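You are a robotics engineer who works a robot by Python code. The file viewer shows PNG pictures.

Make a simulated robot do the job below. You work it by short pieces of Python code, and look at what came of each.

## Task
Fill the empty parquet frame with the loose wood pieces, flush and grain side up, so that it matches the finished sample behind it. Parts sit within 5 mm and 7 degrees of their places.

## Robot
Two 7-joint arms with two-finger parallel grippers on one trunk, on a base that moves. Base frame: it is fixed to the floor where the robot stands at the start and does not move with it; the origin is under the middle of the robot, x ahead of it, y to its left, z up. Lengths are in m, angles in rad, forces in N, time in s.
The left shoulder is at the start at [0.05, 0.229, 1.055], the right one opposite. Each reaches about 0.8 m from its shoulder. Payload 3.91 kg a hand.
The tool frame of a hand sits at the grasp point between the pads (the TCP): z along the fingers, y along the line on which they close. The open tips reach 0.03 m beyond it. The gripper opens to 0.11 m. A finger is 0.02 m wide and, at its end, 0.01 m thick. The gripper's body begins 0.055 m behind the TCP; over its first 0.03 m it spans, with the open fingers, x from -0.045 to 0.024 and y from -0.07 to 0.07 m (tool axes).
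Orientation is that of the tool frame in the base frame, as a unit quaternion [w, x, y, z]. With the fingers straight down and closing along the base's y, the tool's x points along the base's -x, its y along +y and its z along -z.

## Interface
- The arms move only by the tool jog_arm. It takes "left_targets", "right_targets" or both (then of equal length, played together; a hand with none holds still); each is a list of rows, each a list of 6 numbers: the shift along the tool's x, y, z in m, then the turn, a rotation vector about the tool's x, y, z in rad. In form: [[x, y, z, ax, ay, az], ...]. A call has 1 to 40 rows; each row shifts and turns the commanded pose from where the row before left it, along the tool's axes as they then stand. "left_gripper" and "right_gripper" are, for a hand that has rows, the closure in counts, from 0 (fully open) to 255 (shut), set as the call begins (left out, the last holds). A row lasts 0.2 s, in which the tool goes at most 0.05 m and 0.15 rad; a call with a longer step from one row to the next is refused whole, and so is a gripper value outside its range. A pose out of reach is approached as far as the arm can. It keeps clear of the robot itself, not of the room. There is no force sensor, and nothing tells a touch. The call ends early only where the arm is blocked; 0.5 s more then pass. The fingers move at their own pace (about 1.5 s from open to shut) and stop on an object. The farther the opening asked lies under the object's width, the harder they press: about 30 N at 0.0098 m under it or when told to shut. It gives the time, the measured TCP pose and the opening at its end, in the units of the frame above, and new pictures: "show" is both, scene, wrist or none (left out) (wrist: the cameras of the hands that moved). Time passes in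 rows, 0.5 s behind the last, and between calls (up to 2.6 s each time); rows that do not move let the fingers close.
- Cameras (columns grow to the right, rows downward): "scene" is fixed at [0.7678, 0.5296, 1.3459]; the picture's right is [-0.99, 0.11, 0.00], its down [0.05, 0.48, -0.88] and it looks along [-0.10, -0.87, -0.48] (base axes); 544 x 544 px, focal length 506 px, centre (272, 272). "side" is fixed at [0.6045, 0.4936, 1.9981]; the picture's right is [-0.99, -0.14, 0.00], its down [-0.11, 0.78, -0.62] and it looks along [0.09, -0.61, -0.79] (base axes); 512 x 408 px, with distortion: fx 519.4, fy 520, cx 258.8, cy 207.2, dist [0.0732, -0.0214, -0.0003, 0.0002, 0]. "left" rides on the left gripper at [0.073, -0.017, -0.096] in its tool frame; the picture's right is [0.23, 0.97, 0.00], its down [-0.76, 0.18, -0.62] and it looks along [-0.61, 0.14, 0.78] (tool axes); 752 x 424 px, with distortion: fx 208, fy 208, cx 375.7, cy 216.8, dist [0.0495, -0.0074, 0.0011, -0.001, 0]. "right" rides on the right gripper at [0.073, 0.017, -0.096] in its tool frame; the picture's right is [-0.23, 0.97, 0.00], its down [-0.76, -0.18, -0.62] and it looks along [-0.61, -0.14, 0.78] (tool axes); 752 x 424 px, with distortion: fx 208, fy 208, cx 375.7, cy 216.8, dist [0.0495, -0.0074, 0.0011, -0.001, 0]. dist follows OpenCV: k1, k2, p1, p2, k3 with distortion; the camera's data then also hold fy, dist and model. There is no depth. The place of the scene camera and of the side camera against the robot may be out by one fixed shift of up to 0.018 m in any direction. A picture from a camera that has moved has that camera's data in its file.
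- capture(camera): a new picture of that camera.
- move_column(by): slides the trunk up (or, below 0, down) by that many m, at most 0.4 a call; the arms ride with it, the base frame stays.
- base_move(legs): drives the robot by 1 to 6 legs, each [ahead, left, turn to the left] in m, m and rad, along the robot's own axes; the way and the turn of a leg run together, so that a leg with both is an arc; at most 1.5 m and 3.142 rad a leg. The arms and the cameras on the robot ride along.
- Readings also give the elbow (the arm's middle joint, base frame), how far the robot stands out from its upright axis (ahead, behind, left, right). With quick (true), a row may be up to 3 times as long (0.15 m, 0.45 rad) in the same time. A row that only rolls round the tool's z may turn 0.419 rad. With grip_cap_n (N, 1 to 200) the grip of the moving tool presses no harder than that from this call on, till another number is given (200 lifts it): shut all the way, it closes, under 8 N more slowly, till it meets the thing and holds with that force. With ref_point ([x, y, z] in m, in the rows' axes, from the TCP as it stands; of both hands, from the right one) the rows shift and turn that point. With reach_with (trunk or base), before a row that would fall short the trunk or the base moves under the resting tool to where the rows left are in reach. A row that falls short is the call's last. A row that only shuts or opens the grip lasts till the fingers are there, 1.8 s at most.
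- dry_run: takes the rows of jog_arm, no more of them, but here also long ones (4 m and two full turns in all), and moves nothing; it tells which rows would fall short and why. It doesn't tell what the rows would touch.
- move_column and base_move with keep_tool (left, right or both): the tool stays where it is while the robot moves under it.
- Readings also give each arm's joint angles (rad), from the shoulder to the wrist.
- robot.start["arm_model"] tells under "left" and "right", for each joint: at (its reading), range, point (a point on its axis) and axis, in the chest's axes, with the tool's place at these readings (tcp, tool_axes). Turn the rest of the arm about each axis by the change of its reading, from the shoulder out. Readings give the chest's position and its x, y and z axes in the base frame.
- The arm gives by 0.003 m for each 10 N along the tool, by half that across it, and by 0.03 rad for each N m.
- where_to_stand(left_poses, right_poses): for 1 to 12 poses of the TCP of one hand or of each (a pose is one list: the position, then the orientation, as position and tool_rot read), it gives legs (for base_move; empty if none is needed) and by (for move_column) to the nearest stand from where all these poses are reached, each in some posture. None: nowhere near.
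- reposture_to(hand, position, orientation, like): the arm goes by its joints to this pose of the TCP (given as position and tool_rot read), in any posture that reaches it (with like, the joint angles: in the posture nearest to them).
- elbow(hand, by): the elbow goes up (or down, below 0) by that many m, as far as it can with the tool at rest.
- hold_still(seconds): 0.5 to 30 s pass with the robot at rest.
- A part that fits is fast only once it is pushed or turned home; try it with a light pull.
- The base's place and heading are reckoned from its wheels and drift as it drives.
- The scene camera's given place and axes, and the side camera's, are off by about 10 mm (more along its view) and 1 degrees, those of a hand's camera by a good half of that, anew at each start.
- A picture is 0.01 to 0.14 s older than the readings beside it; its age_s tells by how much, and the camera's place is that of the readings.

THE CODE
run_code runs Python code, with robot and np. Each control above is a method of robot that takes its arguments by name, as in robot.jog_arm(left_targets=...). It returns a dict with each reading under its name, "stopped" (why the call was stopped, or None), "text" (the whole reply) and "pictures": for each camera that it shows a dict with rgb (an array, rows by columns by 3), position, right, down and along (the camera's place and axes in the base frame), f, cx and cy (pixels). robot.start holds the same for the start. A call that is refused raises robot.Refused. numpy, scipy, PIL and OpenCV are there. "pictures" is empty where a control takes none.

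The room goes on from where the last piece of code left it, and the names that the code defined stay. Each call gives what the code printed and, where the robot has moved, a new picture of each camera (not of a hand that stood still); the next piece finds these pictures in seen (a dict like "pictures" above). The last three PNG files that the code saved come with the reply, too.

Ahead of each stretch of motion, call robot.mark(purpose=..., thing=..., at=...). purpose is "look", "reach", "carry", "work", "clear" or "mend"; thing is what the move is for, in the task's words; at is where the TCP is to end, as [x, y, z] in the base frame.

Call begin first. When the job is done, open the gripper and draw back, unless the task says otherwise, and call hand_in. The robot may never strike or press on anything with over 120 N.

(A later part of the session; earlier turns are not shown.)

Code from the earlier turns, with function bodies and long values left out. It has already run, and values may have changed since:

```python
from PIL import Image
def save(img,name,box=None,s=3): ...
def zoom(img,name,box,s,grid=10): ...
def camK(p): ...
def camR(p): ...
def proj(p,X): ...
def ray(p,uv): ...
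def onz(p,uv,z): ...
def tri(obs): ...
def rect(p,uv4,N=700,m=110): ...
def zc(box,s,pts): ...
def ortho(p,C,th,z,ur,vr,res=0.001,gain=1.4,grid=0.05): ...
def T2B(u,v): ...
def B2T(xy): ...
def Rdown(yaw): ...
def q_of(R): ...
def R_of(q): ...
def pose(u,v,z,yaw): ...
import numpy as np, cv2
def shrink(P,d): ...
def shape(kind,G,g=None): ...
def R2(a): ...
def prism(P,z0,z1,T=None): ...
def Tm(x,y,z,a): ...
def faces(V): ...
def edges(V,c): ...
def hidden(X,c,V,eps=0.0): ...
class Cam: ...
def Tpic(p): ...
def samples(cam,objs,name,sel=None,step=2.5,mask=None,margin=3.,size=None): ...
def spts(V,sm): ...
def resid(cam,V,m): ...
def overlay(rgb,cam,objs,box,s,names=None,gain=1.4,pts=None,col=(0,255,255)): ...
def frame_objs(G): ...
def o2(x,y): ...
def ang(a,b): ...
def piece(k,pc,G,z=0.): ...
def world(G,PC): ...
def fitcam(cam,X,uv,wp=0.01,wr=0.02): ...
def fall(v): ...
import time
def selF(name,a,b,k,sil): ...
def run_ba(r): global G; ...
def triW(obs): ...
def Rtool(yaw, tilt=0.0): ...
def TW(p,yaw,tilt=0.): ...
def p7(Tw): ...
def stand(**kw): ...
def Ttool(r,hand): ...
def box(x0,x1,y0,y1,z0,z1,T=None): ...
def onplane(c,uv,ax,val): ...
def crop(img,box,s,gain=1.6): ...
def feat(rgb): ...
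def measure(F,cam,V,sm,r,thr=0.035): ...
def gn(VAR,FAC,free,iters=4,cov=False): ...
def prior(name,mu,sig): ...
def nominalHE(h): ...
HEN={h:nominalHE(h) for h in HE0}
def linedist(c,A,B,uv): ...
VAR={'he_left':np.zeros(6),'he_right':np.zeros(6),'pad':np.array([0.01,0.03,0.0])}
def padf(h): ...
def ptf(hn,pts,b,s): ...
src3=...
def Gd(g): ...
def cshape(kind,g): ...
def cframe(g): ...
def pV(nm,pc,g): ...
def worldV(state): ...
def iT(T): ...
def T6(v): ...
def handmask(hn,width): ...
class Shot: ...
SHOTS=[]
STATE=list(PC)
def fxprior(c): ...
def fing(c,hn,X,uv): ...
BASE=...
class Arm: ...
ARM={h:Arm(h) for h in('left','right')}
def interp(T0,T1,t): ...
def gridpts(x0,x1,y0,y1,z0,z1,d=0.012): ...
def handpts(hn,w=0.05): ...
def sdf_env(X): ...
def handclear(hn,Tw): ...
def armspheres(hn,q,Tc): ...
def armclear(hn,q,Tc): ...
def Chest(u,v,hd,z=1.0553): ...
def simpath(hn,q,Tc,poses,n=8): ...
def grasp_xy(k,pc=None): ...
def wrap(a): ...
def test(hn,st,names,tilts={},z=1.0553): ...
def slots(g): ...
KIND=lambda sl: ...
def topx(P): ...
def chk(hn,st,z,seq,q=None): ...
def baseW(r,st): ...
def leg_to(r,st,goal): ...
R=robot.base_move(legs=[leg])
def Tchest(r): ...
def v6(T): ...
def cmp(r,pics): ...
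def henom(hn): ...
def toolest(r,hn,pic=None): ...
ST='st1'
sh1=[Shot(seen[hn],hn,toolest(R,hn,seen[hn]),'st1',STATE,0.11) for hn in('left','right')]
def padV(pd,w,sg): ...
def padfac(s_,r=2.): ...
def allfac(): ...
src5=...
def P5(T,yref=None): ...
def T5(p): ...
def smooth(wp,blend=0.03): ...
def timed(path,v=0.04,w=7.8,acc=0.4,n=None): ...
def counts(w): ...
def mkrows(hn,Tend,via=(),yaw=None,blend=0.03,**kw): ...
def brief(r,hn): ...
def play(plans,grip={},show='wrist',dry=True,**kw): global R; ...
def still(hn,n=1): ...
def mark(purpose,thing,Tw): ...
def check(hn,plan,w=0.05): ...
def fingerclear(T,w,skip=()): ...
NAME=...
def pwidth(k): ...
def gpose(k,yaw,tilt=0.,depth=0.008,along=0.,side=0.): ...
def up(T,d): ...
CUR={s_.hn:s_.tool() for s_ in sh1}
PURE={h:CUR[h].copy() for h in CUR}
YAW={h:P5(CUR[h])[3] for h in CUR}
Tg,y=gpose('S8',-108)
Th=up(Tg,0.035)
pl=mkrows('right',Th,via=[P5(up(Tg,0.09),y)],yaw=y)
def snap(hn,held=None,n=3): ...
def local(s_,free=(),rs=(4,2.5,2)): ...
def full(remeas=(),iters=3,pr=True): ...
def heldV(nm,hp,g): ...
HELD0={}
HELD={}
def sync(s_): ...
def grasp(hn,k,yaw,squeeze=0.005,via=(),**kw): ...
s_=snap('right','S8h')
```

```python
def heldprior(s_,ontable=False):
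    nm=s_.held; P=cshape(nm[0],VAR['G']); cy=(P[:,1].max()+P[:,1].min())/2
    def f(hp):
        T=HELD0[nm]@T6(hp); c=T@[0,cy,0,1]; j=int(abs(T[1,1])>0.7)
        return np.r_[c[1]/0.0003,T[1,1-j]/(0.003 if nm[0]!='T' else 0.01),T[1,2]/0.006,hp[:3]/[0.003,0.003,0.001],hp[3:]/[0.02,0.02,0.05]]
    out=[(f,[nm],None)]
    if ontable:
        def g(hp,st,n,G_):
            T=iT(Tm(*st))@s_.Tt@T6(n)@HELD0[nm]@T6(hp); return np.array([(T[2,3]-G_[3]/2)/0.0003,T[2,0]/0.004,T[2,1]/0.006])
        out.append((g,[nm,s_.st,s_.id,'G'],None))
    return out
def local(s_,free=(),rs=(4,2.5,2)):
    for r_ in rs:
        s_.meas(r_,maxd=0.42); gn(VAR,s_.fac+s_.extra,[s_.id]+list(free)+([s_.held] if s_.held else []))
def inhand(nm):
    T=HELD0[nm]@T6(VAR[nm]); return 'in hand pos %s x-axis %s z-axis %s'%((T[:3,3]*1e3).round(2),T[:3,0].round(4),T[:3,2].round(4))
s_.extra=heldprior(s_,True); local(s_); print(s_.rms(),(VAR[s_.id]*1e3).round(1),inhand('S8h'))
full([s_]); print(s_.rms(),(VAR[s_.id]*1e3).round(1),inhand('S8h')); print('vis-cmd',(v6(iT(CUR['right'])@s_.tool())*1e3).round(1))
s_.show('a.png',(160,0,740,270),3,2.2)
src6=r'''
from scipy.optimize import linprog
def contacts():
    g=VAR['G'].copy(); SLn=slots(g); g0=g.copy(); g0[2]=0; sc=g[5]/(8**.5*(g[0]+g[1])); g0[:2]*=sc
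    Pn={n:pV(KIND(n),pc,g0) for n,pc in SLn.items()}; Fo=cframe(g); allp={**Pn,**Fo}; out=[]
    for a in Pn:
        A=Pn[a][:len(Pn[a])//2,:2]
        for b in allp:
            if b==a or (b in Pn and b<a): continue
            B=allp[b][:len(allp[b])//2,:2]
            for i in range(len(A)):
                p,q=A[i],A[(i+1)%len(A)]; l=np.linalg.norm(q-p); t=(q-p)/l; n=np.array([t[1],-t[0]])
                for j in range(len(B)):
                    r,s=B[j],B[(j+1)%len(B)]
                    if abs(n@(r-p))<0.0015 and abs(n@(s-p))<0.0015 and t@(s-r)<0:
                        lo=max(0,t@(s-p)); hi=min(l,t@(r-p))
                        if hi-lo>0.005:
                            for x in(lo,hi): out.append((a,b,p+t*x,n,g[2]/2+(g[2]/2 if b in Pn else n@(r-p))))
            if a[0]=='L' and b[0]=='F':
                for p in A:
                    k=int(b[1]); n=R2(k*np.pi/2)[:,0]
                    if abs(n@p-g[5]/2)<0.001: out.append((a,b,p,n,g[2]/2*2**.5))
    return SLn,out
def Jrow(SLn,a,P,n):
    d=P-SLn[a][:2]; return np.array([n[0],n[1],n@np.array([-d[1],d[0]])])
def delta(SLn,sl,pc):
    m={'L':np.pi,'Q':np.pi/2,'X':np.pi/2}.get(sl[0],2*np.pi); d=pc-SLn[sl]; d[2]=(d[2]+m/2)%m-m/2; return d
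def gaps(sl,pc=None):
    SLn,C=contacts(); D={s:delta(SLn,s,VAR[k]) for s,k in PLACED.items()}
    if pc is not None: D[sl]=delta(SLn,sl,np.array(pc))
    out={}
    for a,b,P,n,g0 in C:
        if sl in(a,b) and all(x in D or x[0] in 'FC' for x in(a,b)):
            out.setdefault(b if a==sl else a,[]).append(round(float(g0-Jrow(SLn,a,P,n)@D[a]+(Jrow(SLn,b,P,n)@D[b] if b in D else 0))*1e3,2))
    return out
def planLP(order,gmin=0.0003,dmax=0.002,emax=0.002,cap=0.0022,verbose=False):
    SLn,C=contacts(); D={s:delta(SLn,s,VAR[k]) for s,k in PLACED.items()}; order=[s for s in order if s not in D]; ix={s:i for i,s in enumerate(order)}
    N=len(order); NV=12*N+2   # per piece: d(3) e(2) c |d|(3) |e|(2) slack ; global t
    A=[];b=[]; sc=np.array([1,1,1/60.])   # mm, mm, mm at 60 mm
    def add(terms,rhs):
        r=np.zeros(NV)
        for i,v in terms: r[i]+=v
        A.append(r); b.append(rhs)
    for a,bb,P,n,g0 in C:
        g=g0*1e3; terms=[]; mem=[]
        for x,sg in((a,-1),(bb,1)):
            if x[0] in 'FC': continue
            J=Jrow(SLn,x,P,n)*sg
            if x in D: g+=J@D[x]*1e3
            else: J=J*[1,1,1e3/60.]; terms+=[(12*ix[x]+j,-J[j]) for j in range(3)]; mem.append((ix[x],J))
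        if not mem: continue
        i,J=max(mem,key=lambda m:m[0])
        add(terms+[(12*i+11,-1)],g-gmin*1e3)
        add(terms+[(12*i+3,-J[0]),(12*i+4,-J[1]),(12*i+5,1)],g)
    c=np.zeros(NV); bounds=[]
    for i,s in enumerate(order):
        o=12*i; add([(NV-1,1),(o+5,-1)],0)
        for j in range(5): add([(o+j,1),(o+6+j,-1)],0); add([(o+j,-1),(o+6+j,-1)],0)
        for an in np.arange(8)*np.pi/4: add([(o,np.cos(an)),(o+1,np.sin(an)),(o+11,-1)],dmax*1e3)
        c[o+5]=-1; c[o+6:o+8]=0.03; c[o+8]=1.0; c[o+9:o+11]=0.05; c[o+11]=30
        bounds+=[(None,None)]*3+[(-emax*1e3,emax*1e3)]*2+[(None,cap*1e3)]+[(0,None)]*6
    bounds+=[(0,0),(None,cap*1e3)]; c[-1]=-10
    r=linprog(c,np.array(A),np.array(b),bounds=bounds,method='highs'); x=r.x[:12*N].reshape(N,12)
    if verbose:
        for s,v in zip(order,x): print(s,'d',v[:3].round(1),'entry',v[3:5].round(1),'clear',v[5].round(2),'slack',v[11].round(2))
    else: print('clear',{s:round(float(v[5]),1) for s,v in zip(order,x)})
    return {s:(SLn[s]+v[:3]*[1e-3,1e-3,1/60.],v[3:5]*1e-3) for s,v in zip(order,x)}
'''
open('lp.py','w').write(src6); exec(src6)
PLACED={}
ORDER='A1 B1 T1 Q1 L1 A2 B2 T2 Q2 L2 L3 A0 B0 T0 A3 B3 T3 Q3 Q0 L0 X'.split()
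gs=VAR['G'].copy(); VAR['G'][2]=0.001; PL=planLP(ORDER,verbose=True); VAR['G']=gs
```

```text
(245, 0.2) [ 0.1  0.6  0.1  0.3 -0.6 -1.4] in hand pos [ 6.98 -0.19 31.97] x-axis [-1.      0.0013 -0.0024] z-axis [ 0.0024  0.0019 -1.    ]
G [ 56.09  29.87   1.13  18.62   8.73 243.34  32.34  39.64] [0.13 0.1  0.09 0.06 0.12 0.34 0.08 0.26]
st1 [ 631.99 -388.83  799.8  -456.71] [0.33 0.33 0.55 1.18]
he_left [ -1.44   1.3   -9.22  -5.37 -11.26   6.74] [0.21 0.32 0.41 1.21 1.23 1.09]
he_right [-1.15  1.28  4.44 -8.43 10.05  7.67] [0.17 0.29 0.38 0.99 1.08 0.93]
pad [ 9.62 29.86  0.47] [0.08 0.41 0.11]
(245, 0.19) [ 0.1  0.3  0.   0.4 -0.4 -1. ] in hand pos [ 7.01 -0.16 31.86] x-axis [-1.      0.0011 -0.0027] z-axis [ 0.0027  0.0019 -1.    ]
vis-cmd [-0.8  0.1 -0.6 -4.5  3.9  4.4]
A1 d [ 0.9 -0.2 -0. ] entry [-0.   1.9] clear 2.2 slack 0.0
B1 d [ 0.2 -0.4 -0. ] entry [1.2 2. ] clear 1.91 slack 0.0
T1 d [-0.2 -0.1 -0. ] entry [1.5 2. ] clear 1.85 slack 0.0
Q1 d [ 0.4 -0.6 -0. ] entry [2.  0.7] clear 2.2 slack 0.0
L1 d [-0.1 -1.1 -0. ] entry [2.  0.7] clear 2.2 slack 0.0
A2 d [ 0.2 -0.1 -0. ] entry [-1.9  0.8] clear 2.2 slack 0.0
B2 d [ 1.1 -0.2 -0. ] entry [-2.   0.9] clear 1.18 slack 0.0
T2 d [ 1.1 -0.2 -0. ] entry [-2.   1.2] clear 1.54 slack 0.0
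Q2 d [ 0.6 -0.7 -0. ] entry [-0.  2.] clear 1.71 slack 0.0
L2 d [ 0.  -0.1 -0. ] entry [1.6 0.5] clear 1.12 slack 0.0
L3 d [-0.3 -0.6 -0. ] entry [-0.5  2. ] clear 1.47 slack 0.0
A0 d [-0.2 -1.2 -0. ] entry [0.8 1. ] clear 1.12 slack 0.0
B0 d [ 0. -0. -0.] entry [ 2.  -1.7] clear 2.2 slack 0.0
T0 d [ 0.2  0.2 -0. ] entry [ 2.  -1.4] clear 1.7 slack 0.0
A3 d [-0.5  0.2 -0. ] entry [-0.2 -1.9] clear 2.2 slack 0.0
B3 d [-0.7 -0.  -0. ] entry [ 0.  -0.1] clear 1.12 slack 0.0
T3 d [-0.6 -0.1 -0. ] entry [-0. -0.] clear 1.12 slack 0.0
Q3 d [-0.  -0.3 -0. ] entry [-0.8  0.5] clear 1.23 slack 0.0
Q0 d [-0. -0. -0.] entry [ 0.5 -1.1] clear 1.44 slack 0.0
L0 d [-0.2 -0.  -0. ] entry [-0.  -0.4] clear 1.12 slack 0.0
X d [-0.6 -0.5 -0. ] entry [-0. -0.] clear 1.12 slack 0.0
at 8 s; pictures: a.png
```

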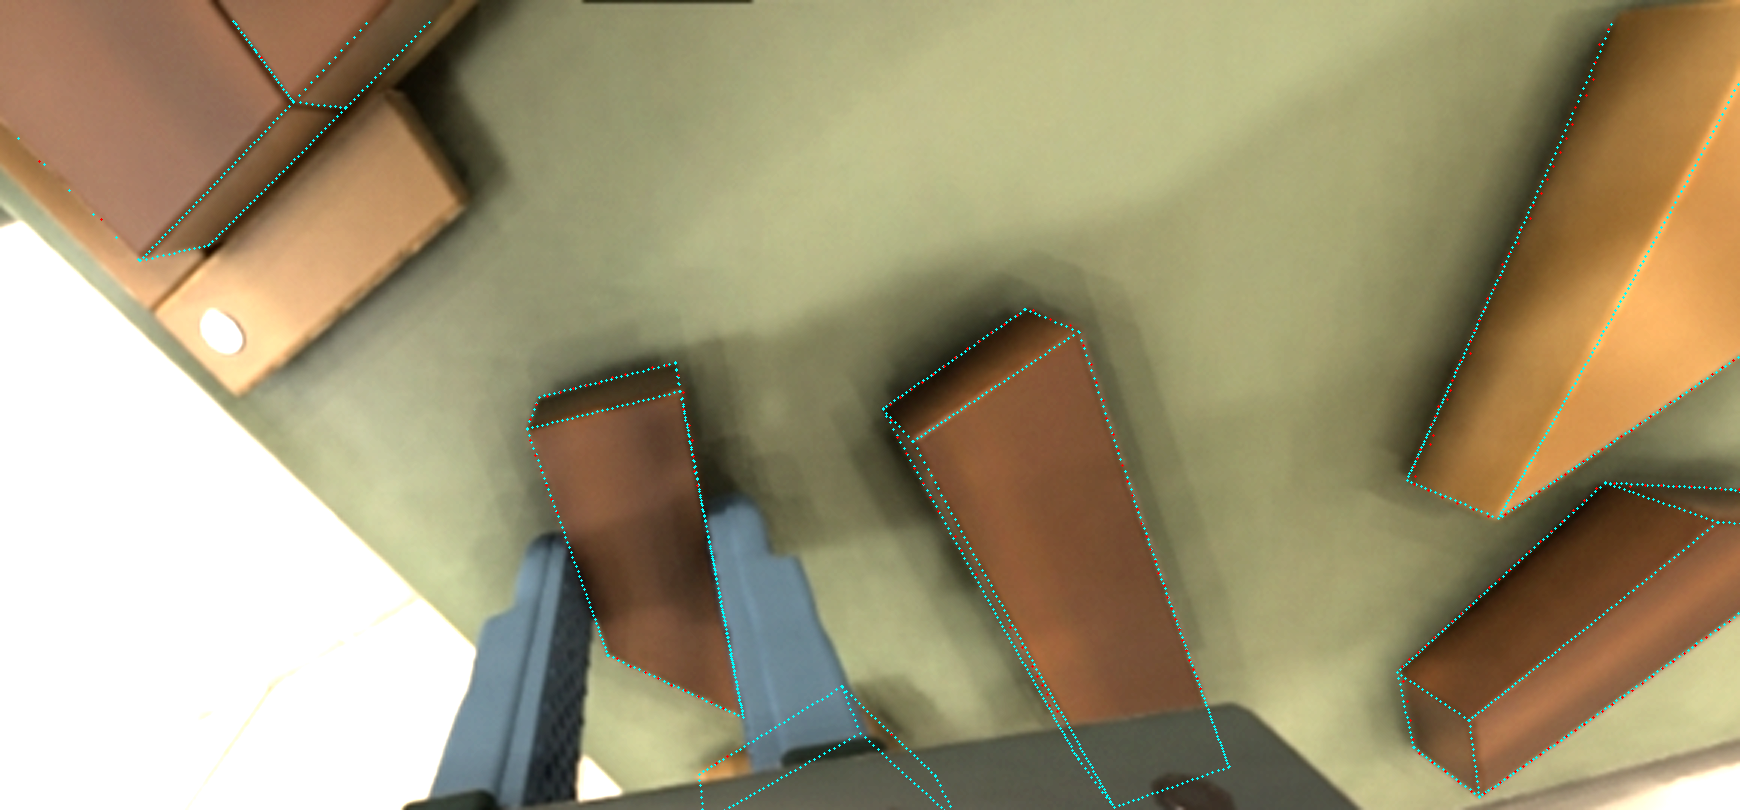

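```python
src6=src6.replace("    if verbose:","    if verbose is None: return x[:,5]\n    if verbose:").replace("def planLP(order,gmin=0.0003,dmax=0.002,emax=0.002,cap=0.0022,verbose=False):\n    SLn,C=contacts();","def planLP(order,gmin=0.0003,dmax=0.002,emax=0.002,cap=0.0022,verbose=False,SC=None):\n    SLn,C=SC or contacts();")
exec(src6)
BASE.append((lambda g:np.array([(g[2]-0.001)/0.00007,(g[0]-0.056)/0.0001,(g[1]-0.03)/0.0001,(g[5]-0.24324)/0.0002]),['G'],None)); full()
SC=contacts()
def score(runs):
    c=planLP(sum(runs,[]),verbose=None,SC=SC,emax=0.003,dmax=0.0025); return -np.sum(np.exp(-2*c)),c
import random,itertools
def search(runs,fixfirst=True):
    best=score(runs)[0]; imp=True
    while imp:
        imp=False
        for r in range(len(runs)):
            for i,j in itertools.permutations(range(len(runs[r])),2):
                if r==0 and fixfirst and 0 in(i,j): continue
                n=[list(x) for x in runs]; n[r].insert(j,n[r].pop(i)); s=score(n)[0]
                if s>best+1e-3: best=s; runs=n; imp=True
    print(round(best,3),runs,score(runs)[1].round(1)); return runs
t=time.time()
for txt in['A1 B1 T1 Q1 L1|A2 B2 T2 Q2 L2 L3|A0 B0 T0|A3 B3 T3 Q3 Q0 L0|X','A1 B1 T1 Q1 L1|L2 T2 B2 Q2 A2 L3|T3 B3 A3 Q3 L0 Q0|A0 B0 T0|X','A1 B1 T1 Q1 L1|L2 T2 B2 Q2 A2 L3|T3 B3 A3 Q3 L0 Q0 X|A0 B0 T0','A1 B1 T1 Q1 L1|L2 T2 B2 Q2 A2 L3|X A0 B0 T0|Q0 L0 T3 B3 Q3 A3']:
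    search([x.split() for x in txt.split('|')]); print(time.time()-t)
```

```text
G [ 56.03  29.87   1.06  18.57   8.77 243.29  32.35  39.63] [0.07 0.05 0.05 0.05 0.12 0.16 0.07 0.25]
st1 [ 631.96 -388.82  799.81 -456.66] [0.3  0.32 0.49 1.16]
he_left [ -1.44   1.3   -9.21  -5.3  -11.26   6.72] [0.21 0.32 0.4  1.2  1.22 1.09]
he_right [-1.14  1.28  4.44 -8.42  9.98  7.61] [0.17 0.29 0.38 0.99 1.06 0.92]
pad [ 9.62 29.87  0.47] [0.08 0.41 0.11]
-0.611 [['A1', 'B1', 'T1', 'Q1', 'L1'], ['A2', 'B2', 'T2', 'Q2', 'L2', 'L3'], ['T0', 'B0', 'A0'], ['T3', 'B3', 'A3', 'Q0', 'L0', 'Q3'], ['X']] [2.2 2.2 2.2 2.2 2.2 2.2 1.6 2.  2.2 1.2 1.8 2.2 2.2 1.2 2.2 2.2 2.2 1.9 1.5 1.4 1.5]
3.461712598800659
-0.667 [['A1', 'B1', 'T1', 'Q1', 'L1'], ['T2', 'B2', 'A2', 'Q2', 'L2', 'L3'], ['T3', 'B3', 'A3', 'L0', 'Q3', 'Q0'], ['T0', 'B0', 'A0'], ['X']] [2.2 2.2 2.2 2.2 2.2 2.2 2.2 1.6 2.2 1.2 1.9 2.2 2.2 2.2 1.4 1.3 2.2 2.2 1.4 1.2 1.3]
8.27530026435852
-0.595 [['A1', 'B1', 'T1', 'Q1', 'L1'], ['T2', 'B2', 'A2', 'Q2', 'L2', 'L3'], ['T3', 'B3', 'A3', 'Q3', 'X', 'L0', 'Q0'], ['T0', 'B0', 'A0']] [2.2 2.2 2.2 2.2 2.2 2.2 2.2 1.6 2.2 1.2 1.8 2.2 2.2 2.2 1.4 1.5 1.6 2.2 2.2 1.9 1.2]
13.560041666030884
-0.642 [['A1', 'Q1', 'B1', 'T1', 'L1'], ['L2', 'T2', 'B2', 'A2', 'Q2', 'L3'], ['X', 'A0', 'B0', 'T0'], ['Q0', 'L0', 'T3', 'B3', 'Q3', 'A3']] [2.2 2.2 2.2 2.2 2.2 1.6 2.2 2.1 2.1 1.2 2.  1.2 1.2 2.2 2.2 1.6 1.5 2.2 2.1 2.1 1.7]
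17.212605714797974
at 8 s; pictures: none, as the robot has not moved
```

```python
LPK=dict(emax=0.0025,dmax=0.0023)
ORDER='A1 B1 T1 Q1 L1 A2 B2 T2 Q2 L2 L3 T0 B0 A0 T3 B3 A3 Q0 L0 Q3 X'.split()
def ztop(): return VAR['G'][3]+VAR['G'][4]
def toolfor(hn,pc,zb,yaw):
    nm=HELD[hn]; Hh=HELD0[nm]@T6(VAR[nm]); m={'L':180,'Q':180,'X':90}.get(nm[0],360); best=None
    for d in range(0,360,m):
        T=Tm(pc[0],pc[1],zb+VAR['G'][3]/2,pc[2]+np.radians(d))@iT(Hh); e=abs(wrap(P5(T)[3]-yaw))
        if best is None or e<best[0]: best=(e,T)
    assert best[0]<15,best[0]
    return best[1]
def carry(hn,sl,yaw,via=(),hov=0.006,cruise=0.05,go=True,lift=None,**kw):
    global PL
    PL=planLP(ORDER,**LPK); pc,en=PL[sl]; Th=toolfor(hn,pc+np.r_[en,0],ztop()+hov,yaw)
    p0=P5(CUR[hn],YAW[hn]); p1=P5(Th,yaw)
    v0=p0+[0,0,cruise,0,0] if lift is None else lift; v1=p1+[0,0,cruise-ztop()-hov+0.004,0,0]
    pl=mkrows(hn,Th,via=[v0]+list(via)+[v1],yaw=yaw,blend=0.022,**kw); check(hn,pl,R[hn+'_width'])
    nm=HELD[hn]; Vh=heldV(nm,VAR[nm],VAR['G']); n=len(Vh)//2; X=np.concatenate([Vh[n+i]+np.linspace(0,1,8)[:,None]*(Vh[n+(i+1)%n]-Vh[n+i]) for i in range(n)]); mn={}
    for T in pl[1][:-2]:
        for k,V in worldV(STATE).items():
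            N,D=faces(V); mn[k]=min(mn.get(k,9),((X@T[:3,:3].T+T[:3,3])@N.T-D).max(1).min())
    print('piece passes',{k:round(float(v),3) for k,v in mn.items() if v<0.008})
    if not go: return pl
    mark('carry',NAME[nm[0]],up(Th,-0.016)); play({hn:pl})
def look(hn,name='a.png',box=(130,0,650,270),gain=2.0,free=()):
    global s_
    s_=snap(hn,HELD.get(hn)); s_.extra=heldprior(s_) if HELD.get(hn) and not any(o.held==s_.held for o in SHOTS[:-1]) else []
    local(s_,free); print(s_.rms(),'noise',(VAR[s_.id]*1e3).round(1),inhand(s_.held) if s_.held else '')
    s_.show(name,box,3.4,gain)
sync(s_)
carry('right','A1',-45)
h0=VAR['S8h'].copy(); look('right')
```

```text
vis-cmd [-0.8  0.1 -0.6 -4.4  3.9  4.5] vis-pure [-0.5  1.6  1.  -2.   2.4 -0.3]
clear {'A1': 2.2, 'B1': 2.1, 'T1': 2.2, 'Q1': 2.2, 'L1': 2.2, 'A2': 2.2, 'B2': 1.4, 'T2': 1.8, 'Q2': 2.1, 'L2': 1.2, 'L3': 1.5, 'T0': 2.2, 'B0': 2.2, 'A0': 1.2, 'T3': 2.2, 'B3': 2.2, 'A3': 2.2, 'Q0': 1.8, 'L0': 1.5, 'Q3': 1.4, 'X': 1.2}
check right 12 rows; err 0.000 q [ 1.61  0.62 -1.59  2.04 -1.54  1.56 -1.38] elbow [-0.27  -0.332  0.267] arm [0.436 0.047 0.322 0.307 0.161] hand [0.432 0.204 0.266 0.243]
piece passes {}
t 10.7 right stopped None w 0.0285 elbow [-0.264 -0.335  0.266] chest z 1.0517 q [ 1.62  0.61 -1.59  2.04 -1.53  1.56 -1.38] read-cmd [ 0.   0.7  1.9  3.7  3.4 -0.5]
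(273, 0.14) noise [ 0.   0.1 -0.8 -0.9  0.8  1. ] in hand pos [ 7.34 -0.35 30.67] x-axis [-0.9999 -0.0161  0.0022] z-axis [-0.0029  0.043  -0.9991]
at 11 s; pictures: scene, right, side, a.png
```

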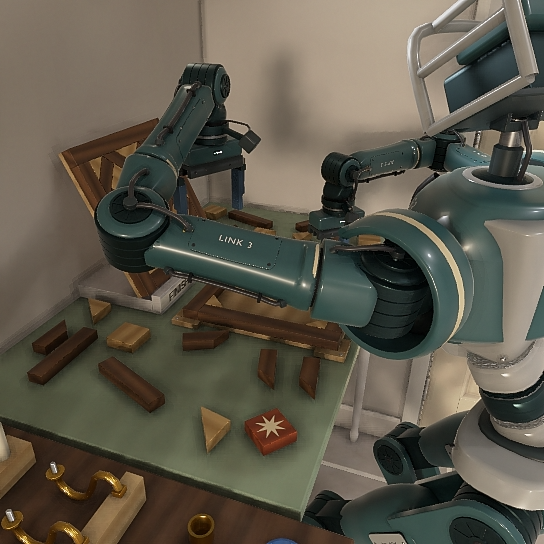

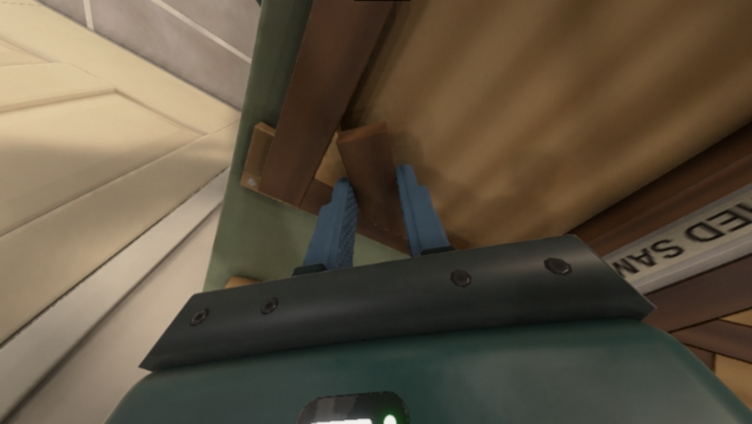

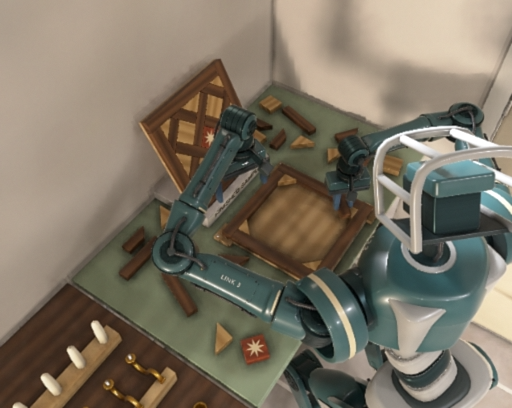

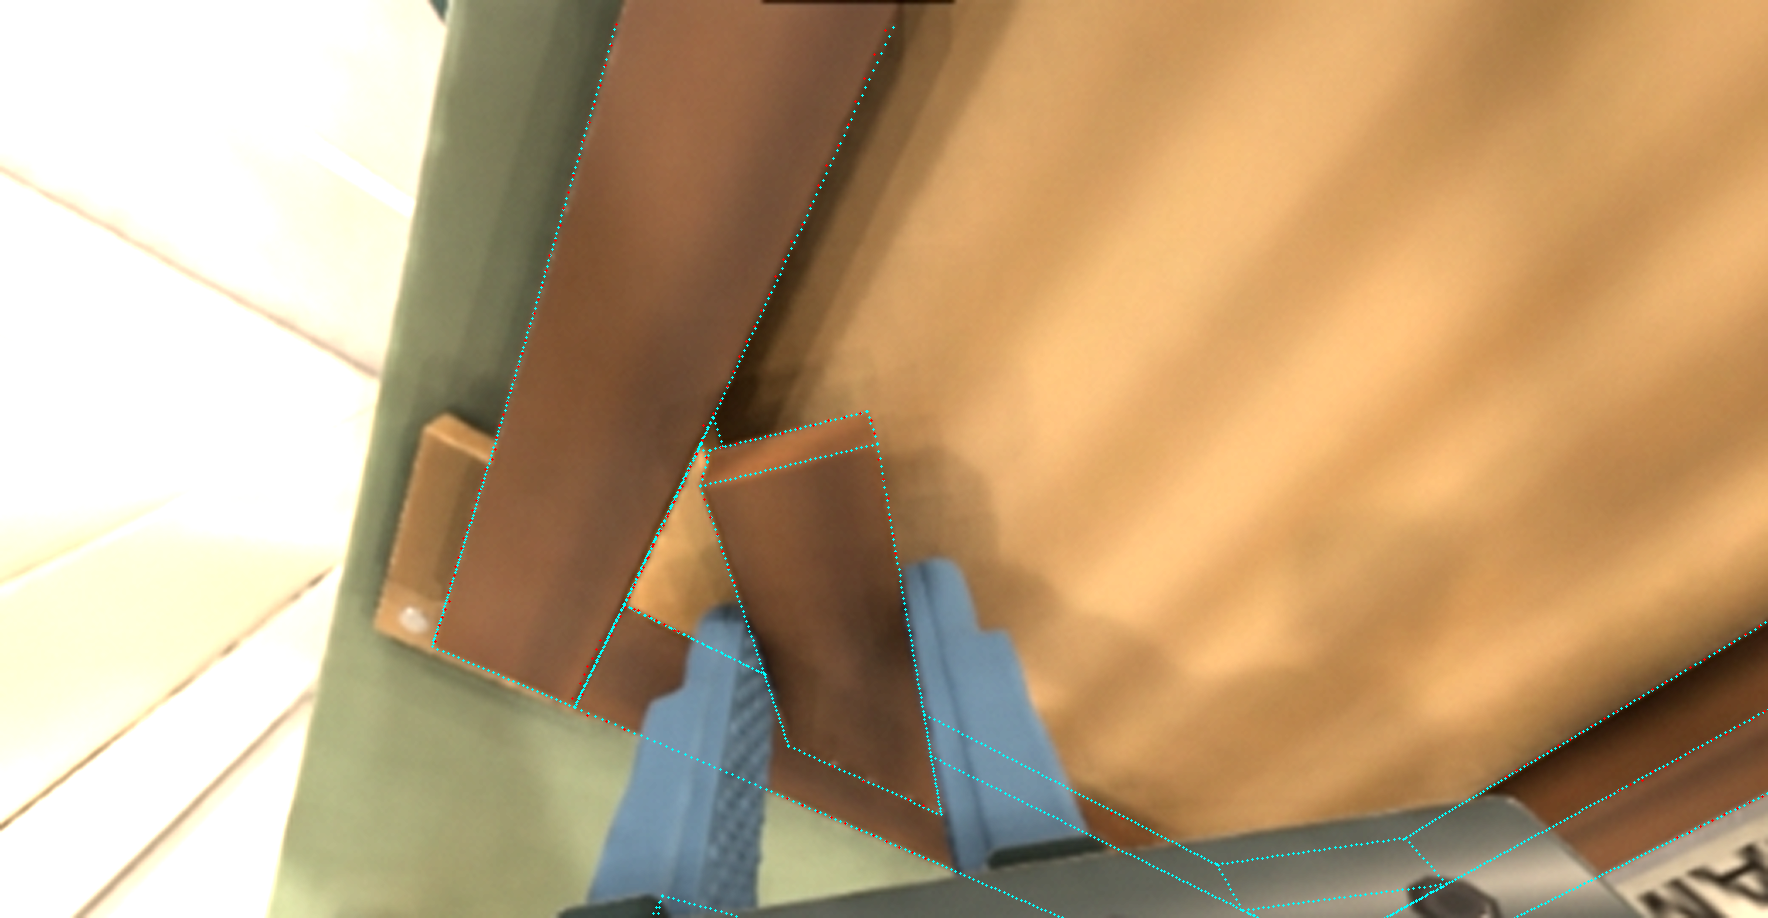

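```python
def local(s_,free=(),rs=(4,2.5,2)):
    for i,r_ in enumerate(rs):
        s_.meas(r_,maxd=0.42); gn(VAR,allfac(),[s_.id]+list(free)+([s_.held] if s_.held else []))
VAR['S8h']=h0; local(s_); sd=full([s_]); print(s_.rms(),(VAR[s_.id]*1e3).round(1),(sd[s_.id]*1e3).round(2),inhand('S8h'),(sd['S8h']*1e3).round(2))
def heldW(hn,T=None):
    nm=HELD[hn]; T=(CUR[hn] if T is None else T)@HELD0[nm]@T6(VAR[nm]); return np.r_[T[:2,3],np.arctan2(T[1,0],T[0,0])],T[2,3]-VAR['G'][3]/2,T[:2,2].round(4)
sync(s_); pc,zb,tl=heldW('right'); print(pc,zb-ztop(),tl,gaps('A1',pc))
for s in SHOTS[2:]: print(s.id,s.hn,(VAR[s.id]*1e3).round(1))
```

```text
G [ 56.02  29.88   1.06  18.62   8.77 243.32  32.32  39.63] [0.07 0.05 0.05 0.05 0.12 0.16 0.06 0.25]
st1 [ 631.93 -388.8   799.63 -456.26] [0.27 0.3  0.48 1.12]
he_left [ -1.46   1.29  -9.19  -5.25 -11.15   6.65] [0.21 0.32 0.4  1.2  1.22 1.09]
he_right [-1.17  1.32  4.44 -8.13 10.14  7.73] [0.16 0.28 0.38 0.89 0.99 0.89]
pad [ 9.62 29.87  0.46] [0.08 0.41 0.1 ]
(274, 0.14) [-0.   0.  -0.6 -0.7  0.6  0.7] [0.27 0.27 0.26 0.9  1.1  0.99] in hand pos [ 7.07 -0.04 31.72] x-axis [-1.      0.0002 -0.0029] z-axis [ 0.0029  0.     -1.    ] [0.2  0.1  0.48 3.85 3.67 2.44]
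vis-cmd [-0.3  0.6  0.6  2.6  3.7  1.3] vis-pure [-1.9  0.7  1.3 -0.4  2.9  0.9]
[-0.08968623 -0.08918415 -0.78743157] 0.005535702226212594 [ 0.003  -0.0021] {'C2': [3.18, 3.06], 'F3': [2.57, 2.49]}
n2 left [ 0.4  0.  -0.   0.4 -0.6  0. ]
n3 right [ 0.4  0.4  0.  -0.1  0.6 -0.3]
n4 left [ 0.2 -0.5  0.2 -0.7  0.2  1. ]
n5 right [ 0.4  0.6 -0.4 -1.  -0.7 -0.2]
n6 right [-0.2  0.2  0.4  1.1 -0.   0. ]
n7 right [ 0.1  0.3  0.2  0.5 -0.5 -1.1]
n8 right [-0.   0.  -0.6 -0.7  0.6  0.7]
at 11 s; pictures: none, as the robot has not moved
```

```python
def tipz(T,w): return min((T@[x,y,0.03,1])[2] for x in(-0.01,0.01) for y in(-w/2-0.005,w/2+0.005))
def insert(hn,sl,margin=0.0012,floor=False,adj=(0,0,0)):
    global PL
    PL=planLP(ORDER,**LPK); pc,en=PL[sl]; pc=pc+np.array(adj); y=YAW[hn]; nm=HELD[hn]
    Tf=toolfor(hn,pc,VAR['G'][4]+0.0004,y)
    if not floor: Tf=up(Tf,max(0,ztop()+margin-tipz(Tf,R[hn+'_width'])))
    zb=heldW(hn,Tf)[1]; pe=pc+np.r_[en,0]; z0=heldW(hn)[1]
    Ts=[toolfor(hn,pe,max(ztop()+0.002,z0-0.003),y),toolfor(hn,pe,ztop()-0.002,y),toolfor(hn,pe*0.7+pc*0.3,(ztop()-0.002+zb)/2-0.001,y),Tf]
    if zb<ztop()-0.014: Ts.insert(3,toolfor(hn,pc,zb+0.003,y))
    print('now',gaps(sl,heldW(hn)[0]),'\nentry',gaps(sl,pe),'\nfinal',gaps(sl,pc),'drop %.4f'%(zb-VAR['G'][4]))
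    rows=[[float(x) for x in v6(iT(a)@b)] for a,b in zip([CUR[hn]]+Ts,Ts)]
    mark('carry',NAME[nm[0]],Tf); play({hn:(rows,Ts,P5(Tf,y)[3])},show=None)
def state(hn,sl):
    T=s_.tool(); pc,zb,tl=heldW(hn,T); print('vis-cmd',(v6(iT(CUR[hn])@T)*1e3).round(1),'pure(world)',((T[:3,3]-PURE[hn][:3,3])*1e3).round(1),'bottom-rim %.1f'%((zb-ztop())*1e3),'tips-rim %.1f'%((tipz(T,R[hn+'_width'])-ztop())*1e3),'tilt',tl,gaps(sl,pc))
insert('right','A1'); look('right'); state('right','A1')
```

```text
clear {'A1': 2.2, 'B1': 2.2, 'T1': 2.2, 'Q1': 2.2, 'L1': 2.2, 'A2': 2.2, 'B2': 1.4, 'T2': 1.8, 'Q2': 2.1, 'L2': 1.2, 'L3': 1.5, 'T0': 2.2, 'B0': 2.2, 'A0': 1.2, 'T3': 2.2, 'B3': 2.2, 'A3': 2.2, 'Q0': 1.8, 'L0': 1.5, 'Q3': 1.4, 'X': 1.2}
now {'C2': [3.18, 3.06], 'F3': [2.57, 2.49]} 
entry {'C2': [2.45, 2.45], 'F3': [2.2, 2.2]} 
final {'C2': [1.11, 1.11], 'F3': [0.3, 0.3]} drop 0.0088
t 11.9 right stopped None w 0.0285 elbow [-0.27  -0.334  0.261] chest z 1.0588 q [ 1.59  0.61 -1.62  2.04 -1.57  1.53 -1.38] read-cmd [ 0.3  1.2 -0.8  1.1  2.6  2.3]
(270, 0.17) noise [ 0.3 -0.1 -0.4  0.1  2.1  0.9] in hand pos [ 7.12  0.03 31.59] x-axis [-1.     -0.0002 -0.003 ] z-axis [ 0.003  -0.0018 -1.    ]
vis-cmd [ 0.5  0.4 -0.9  1.1  4.   2.7] pure(world) [ 1.7 -0.1 -0.4] bottom-rim -8.8 tips-rim 2.0 tilt [ 0.0023 -0.0033] {'C2': [1.64, 1.47], 'F3': [1.08, 0.95]}
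at 12 s; pictures: scene, right, side, a.png
```

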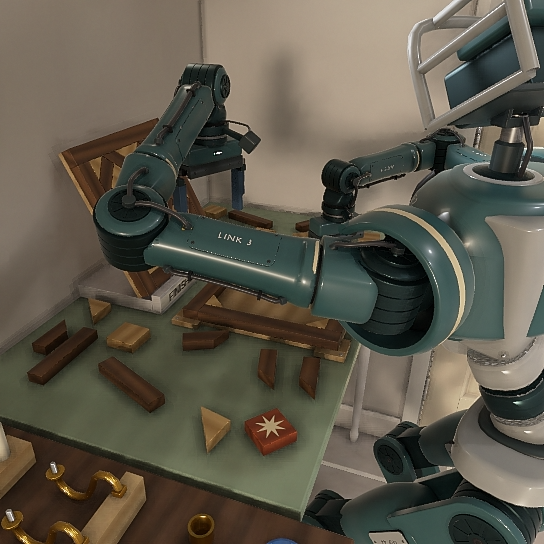

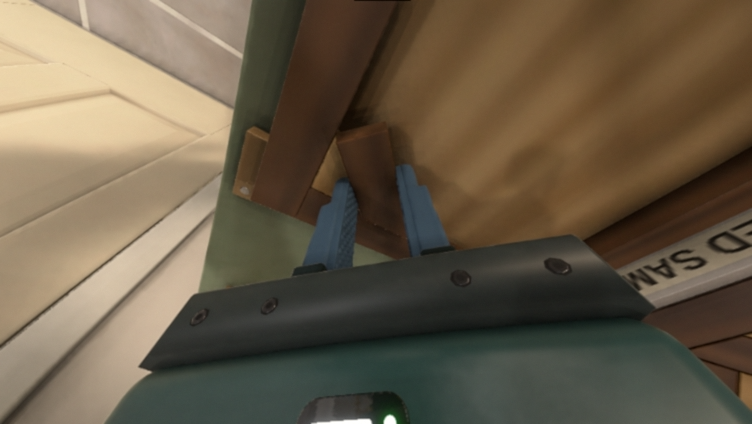

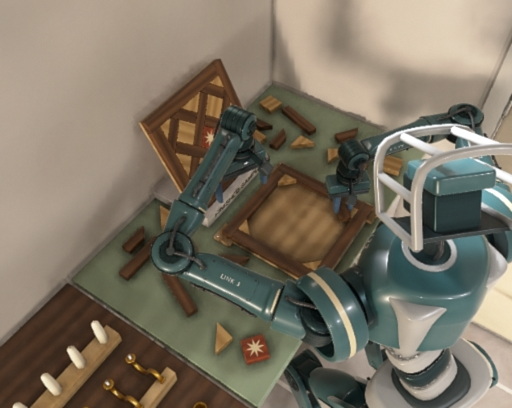

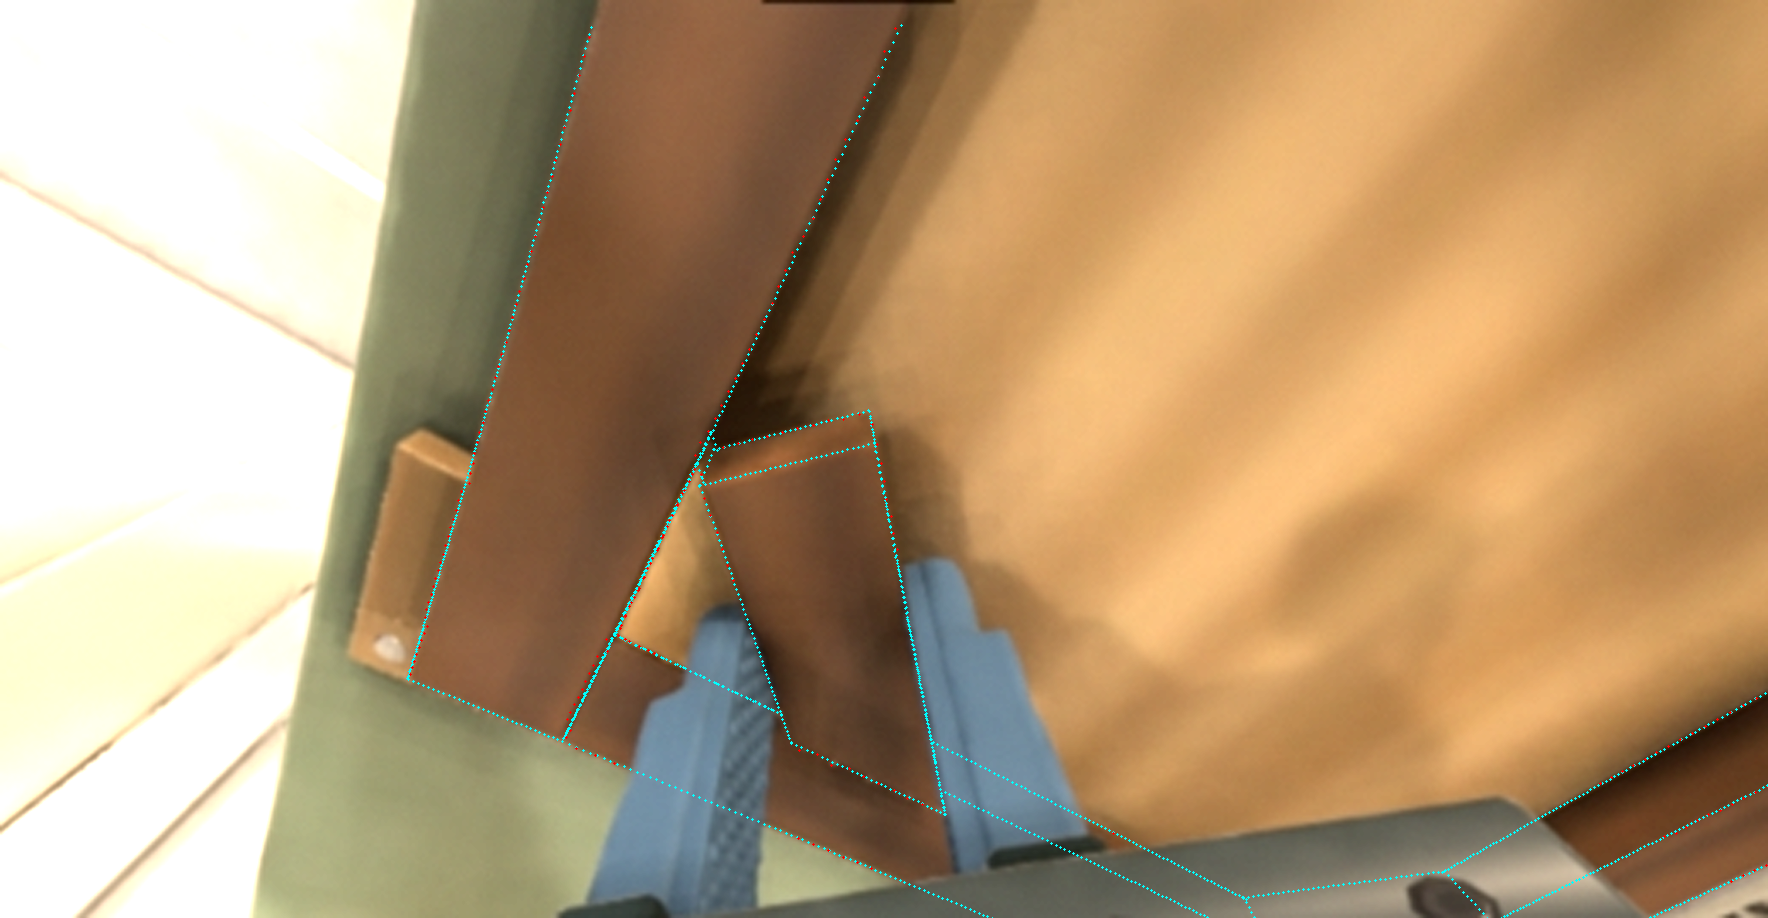

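```python
look('right'); state('right','A1')
print(s_.p['position'],SHOTS[-2].p['position'],s_.p['age_s'])
r=robot.capture(camera='right'); print(r['text'])
```

```text
(271, 0.19) noise [ 0.4 -0.1 -0.4  0.3  2.2  1.4] in hand pos [ 7.14  0.07 31.5 ] x-axis [-1.     -0.0003 -0.0028] z-axis [ 0.0028 -0.0035 -1.    ]
vis-cmd [ 0.6  0.4 -0.9  1.3  4.1  3.2] pure(world) [ 1.7 -0.1 -0.4] bottom-rim -8.6 tips-rim 2.0 tilt [ 0.0013 -0.0045] {'C2': [1.71, 1.51], 'F3': [1.15, 1.0]}
[ 0.5048 -0.364   0.9543] [ 0.5048 -0.364   0.9543] 0.03
taken
at 12 s; pictures: a.png
```

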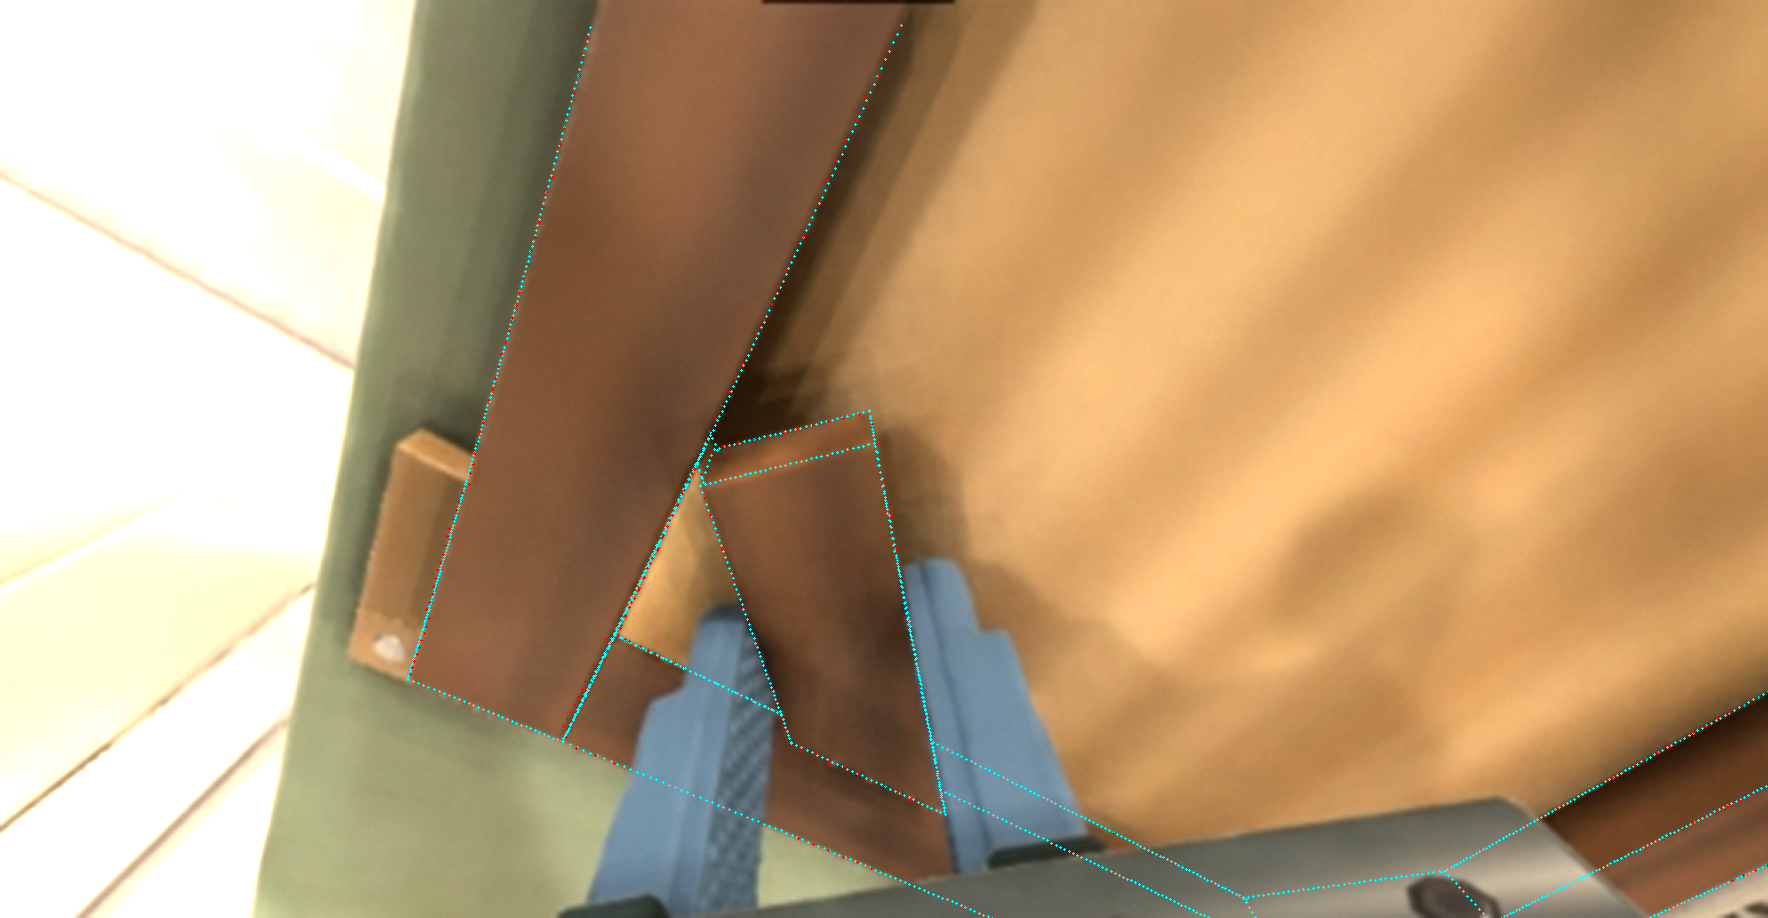

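```python
d=SHOTS.pop(); VAR.pop(d.id); s_=SHOTS[-1]
_samples=samples
def samples(cam,objs,name,sel=None,**kw):
    sm=_samples(cam,objs,name,sel,**kw)
    if sel is not None and name[0]=='F' and len(sm):
        X=spts(objs[name],sm)[0]; a=np.sort(abs(X[:,:2]),1); h=VAR['G'][5]/2
        sm=sm[~((abs(a[:,0]-h)<1e-4)&(a[:,1]>h-0.002)&(a[:,1]<h+0.03)|((abs(a[:,1]-h)<1e-4)&(a[:,0]>h-0.002)))]
    return sm
src3b=src3[src3.index('class Shot'):].replace("heldV(nm,hp,g),m)/sig,['he_'+s.hn,nm,'G'],1.))","heldV(nm,hp,g),m)/(2*sig),['he_'+s.hn,nm,'G'],0.5))")
exec(src3b)
for s in SHOTS: s.__class__=Shot
full(SHOTS[2:]); print(inhand('S8h'))
for s in SHOTS[6:]: print(s.id,((s.tool()[:3,3]-s.pure[:3,3])*1e3).round(2),(cv2.Rodrigues(s.tool()[:3,:3]@s.pure[:3,:3].T)[0].ravel()*1e3).round(1))
state('right','A1')
def nudge(hn,sl,margin=0.001,floor=False,adj=(0,0,0)):
    global PL
    CUR[hn]=s_.tool(); PL=planLP(ORDER,**LPK); pc=PL[sl][0]+np.array(adj); y=YAW[hn]
    Tf=toolfor(hn,pc,VAR['G'][4]+0.0003,y)
    if not floor: Tf=up(Tf,max(0,ztop()+margin-tipz(Tf,R[hn+'_width'])))
    row=v6(iT(CUR[hn])@Tf); print('nudge',(row*1e3).round(1),gaps(sl,pc))
    play({hn:([[float(x) for x in row]],[Tf],P5(Tf,y)[3])},show=None,dry=False)
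nudge('right','A1'); look('right'); state('right','A1')
```

```text
G [ 56.02  29.86   1.07  18.65   8.77 243.35  32.29  39.64] [0.07 0.05 0.05 0.04 0.12 0.16 0.05 0.25]
st1 [ 631.95 -388.82  799.58 -456.15] [0.25 0.29 0.47 1.11]
he_left [ -1.46   1.27  -9.22  -5.34 -11.13   6.65] [0.21 0.32 0.4  1.2  1.22 1.09]
he_right [-1.14  1.41  4.39 -7.54  9.87  7.9 ] [0.15 0.28 0.38 0.82 0.96 0.88]
pad [ 9.62 29.87  0.48] [0.08 0.41 0.1 ]
in hand pos [ 7.09 -0.   31.73] x-axis [-1.     -0.0004 -0.0034] z-axis [ 0.0034  0.0007 -1.    ]
n6 [ 1.64 -0.11 -1.66] [-0.5  3.2  4.2]
n7 [ 1.34 -0.93 -1.05] [ 1.2 -2.6 -0.1]
n8 [ 1.89 -0.86 -1.32] [ 2.1  1.5 -0.6]
n9 [ 1.73 -0.2  -0.51] [ 4.2  5.  -3.8]
vis-cmd [ 0.5  0.3 -0.8  1.   3.5  2.8] pure(world) [ 1.7 -0.2 -0.5] bottom-rim -9.0 tips-rim 1.9 tilt [ 0.0033 -0.001 ] {'C2': [1.59, 1.4], 'F3': [0.98, 0.83]}
clear {'A1': 2.2, 'B1': 2.2, 'T1': 2.2, 'Q1': 2.2, 'L1': 2.2, 'A2': 2.2, 'B2': 1.4, 'T2': 1.8, 'Q2': 2.1, 'L2': 1.2, 'L3': 1.5, 'T0': 2.2, 'B0': 2.2, 'A0': 1.2, 'T3': 2.2, 'B3': 2.2, 'A3': 2.2, 'Q0': 1.8, 'L0': 1.5, 'Q3': 1.4, 'X': 1.2}
nudge [-0.6 -0.4  0.9 -1.6 -3.  -3.4] {'C2': [1.13, 1.13], 'F3': [0.3, 0.3]}
t 12.4 right stopped None w 0.0285 elbow [-0.273 -0.335  0.262] chest z 1.0587 q [ 1.59  0.62 -1.62  2.05 -1.58  1.52 -1.39] read-cmd [ 0.7  0.1 -2.2 -5.6 -1.5 -4.9]
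(253, 0.15) noise [ 0.  -0.1  1.2  2.   2.4  0.7] in hand pos [ 7.11  0.02 31.68] x-axis [-1.     -0.0005 -0.0034] z-axis [ 0.0034  0.     -1.    ]
vis-cmd [ 0.4 -0.4 -1.1 -3.6  0.6 -4.6] pure(world) [ 1.2 -0.2  0.6] bottom-rim -8.8 tips-rim 2.0 tilt [-0.0025 -0.0035] {'C2': [0.75, 1.0], 'F3': [0.47, 0.66]}
at 12 s; pictures: scene, side, a.png
```

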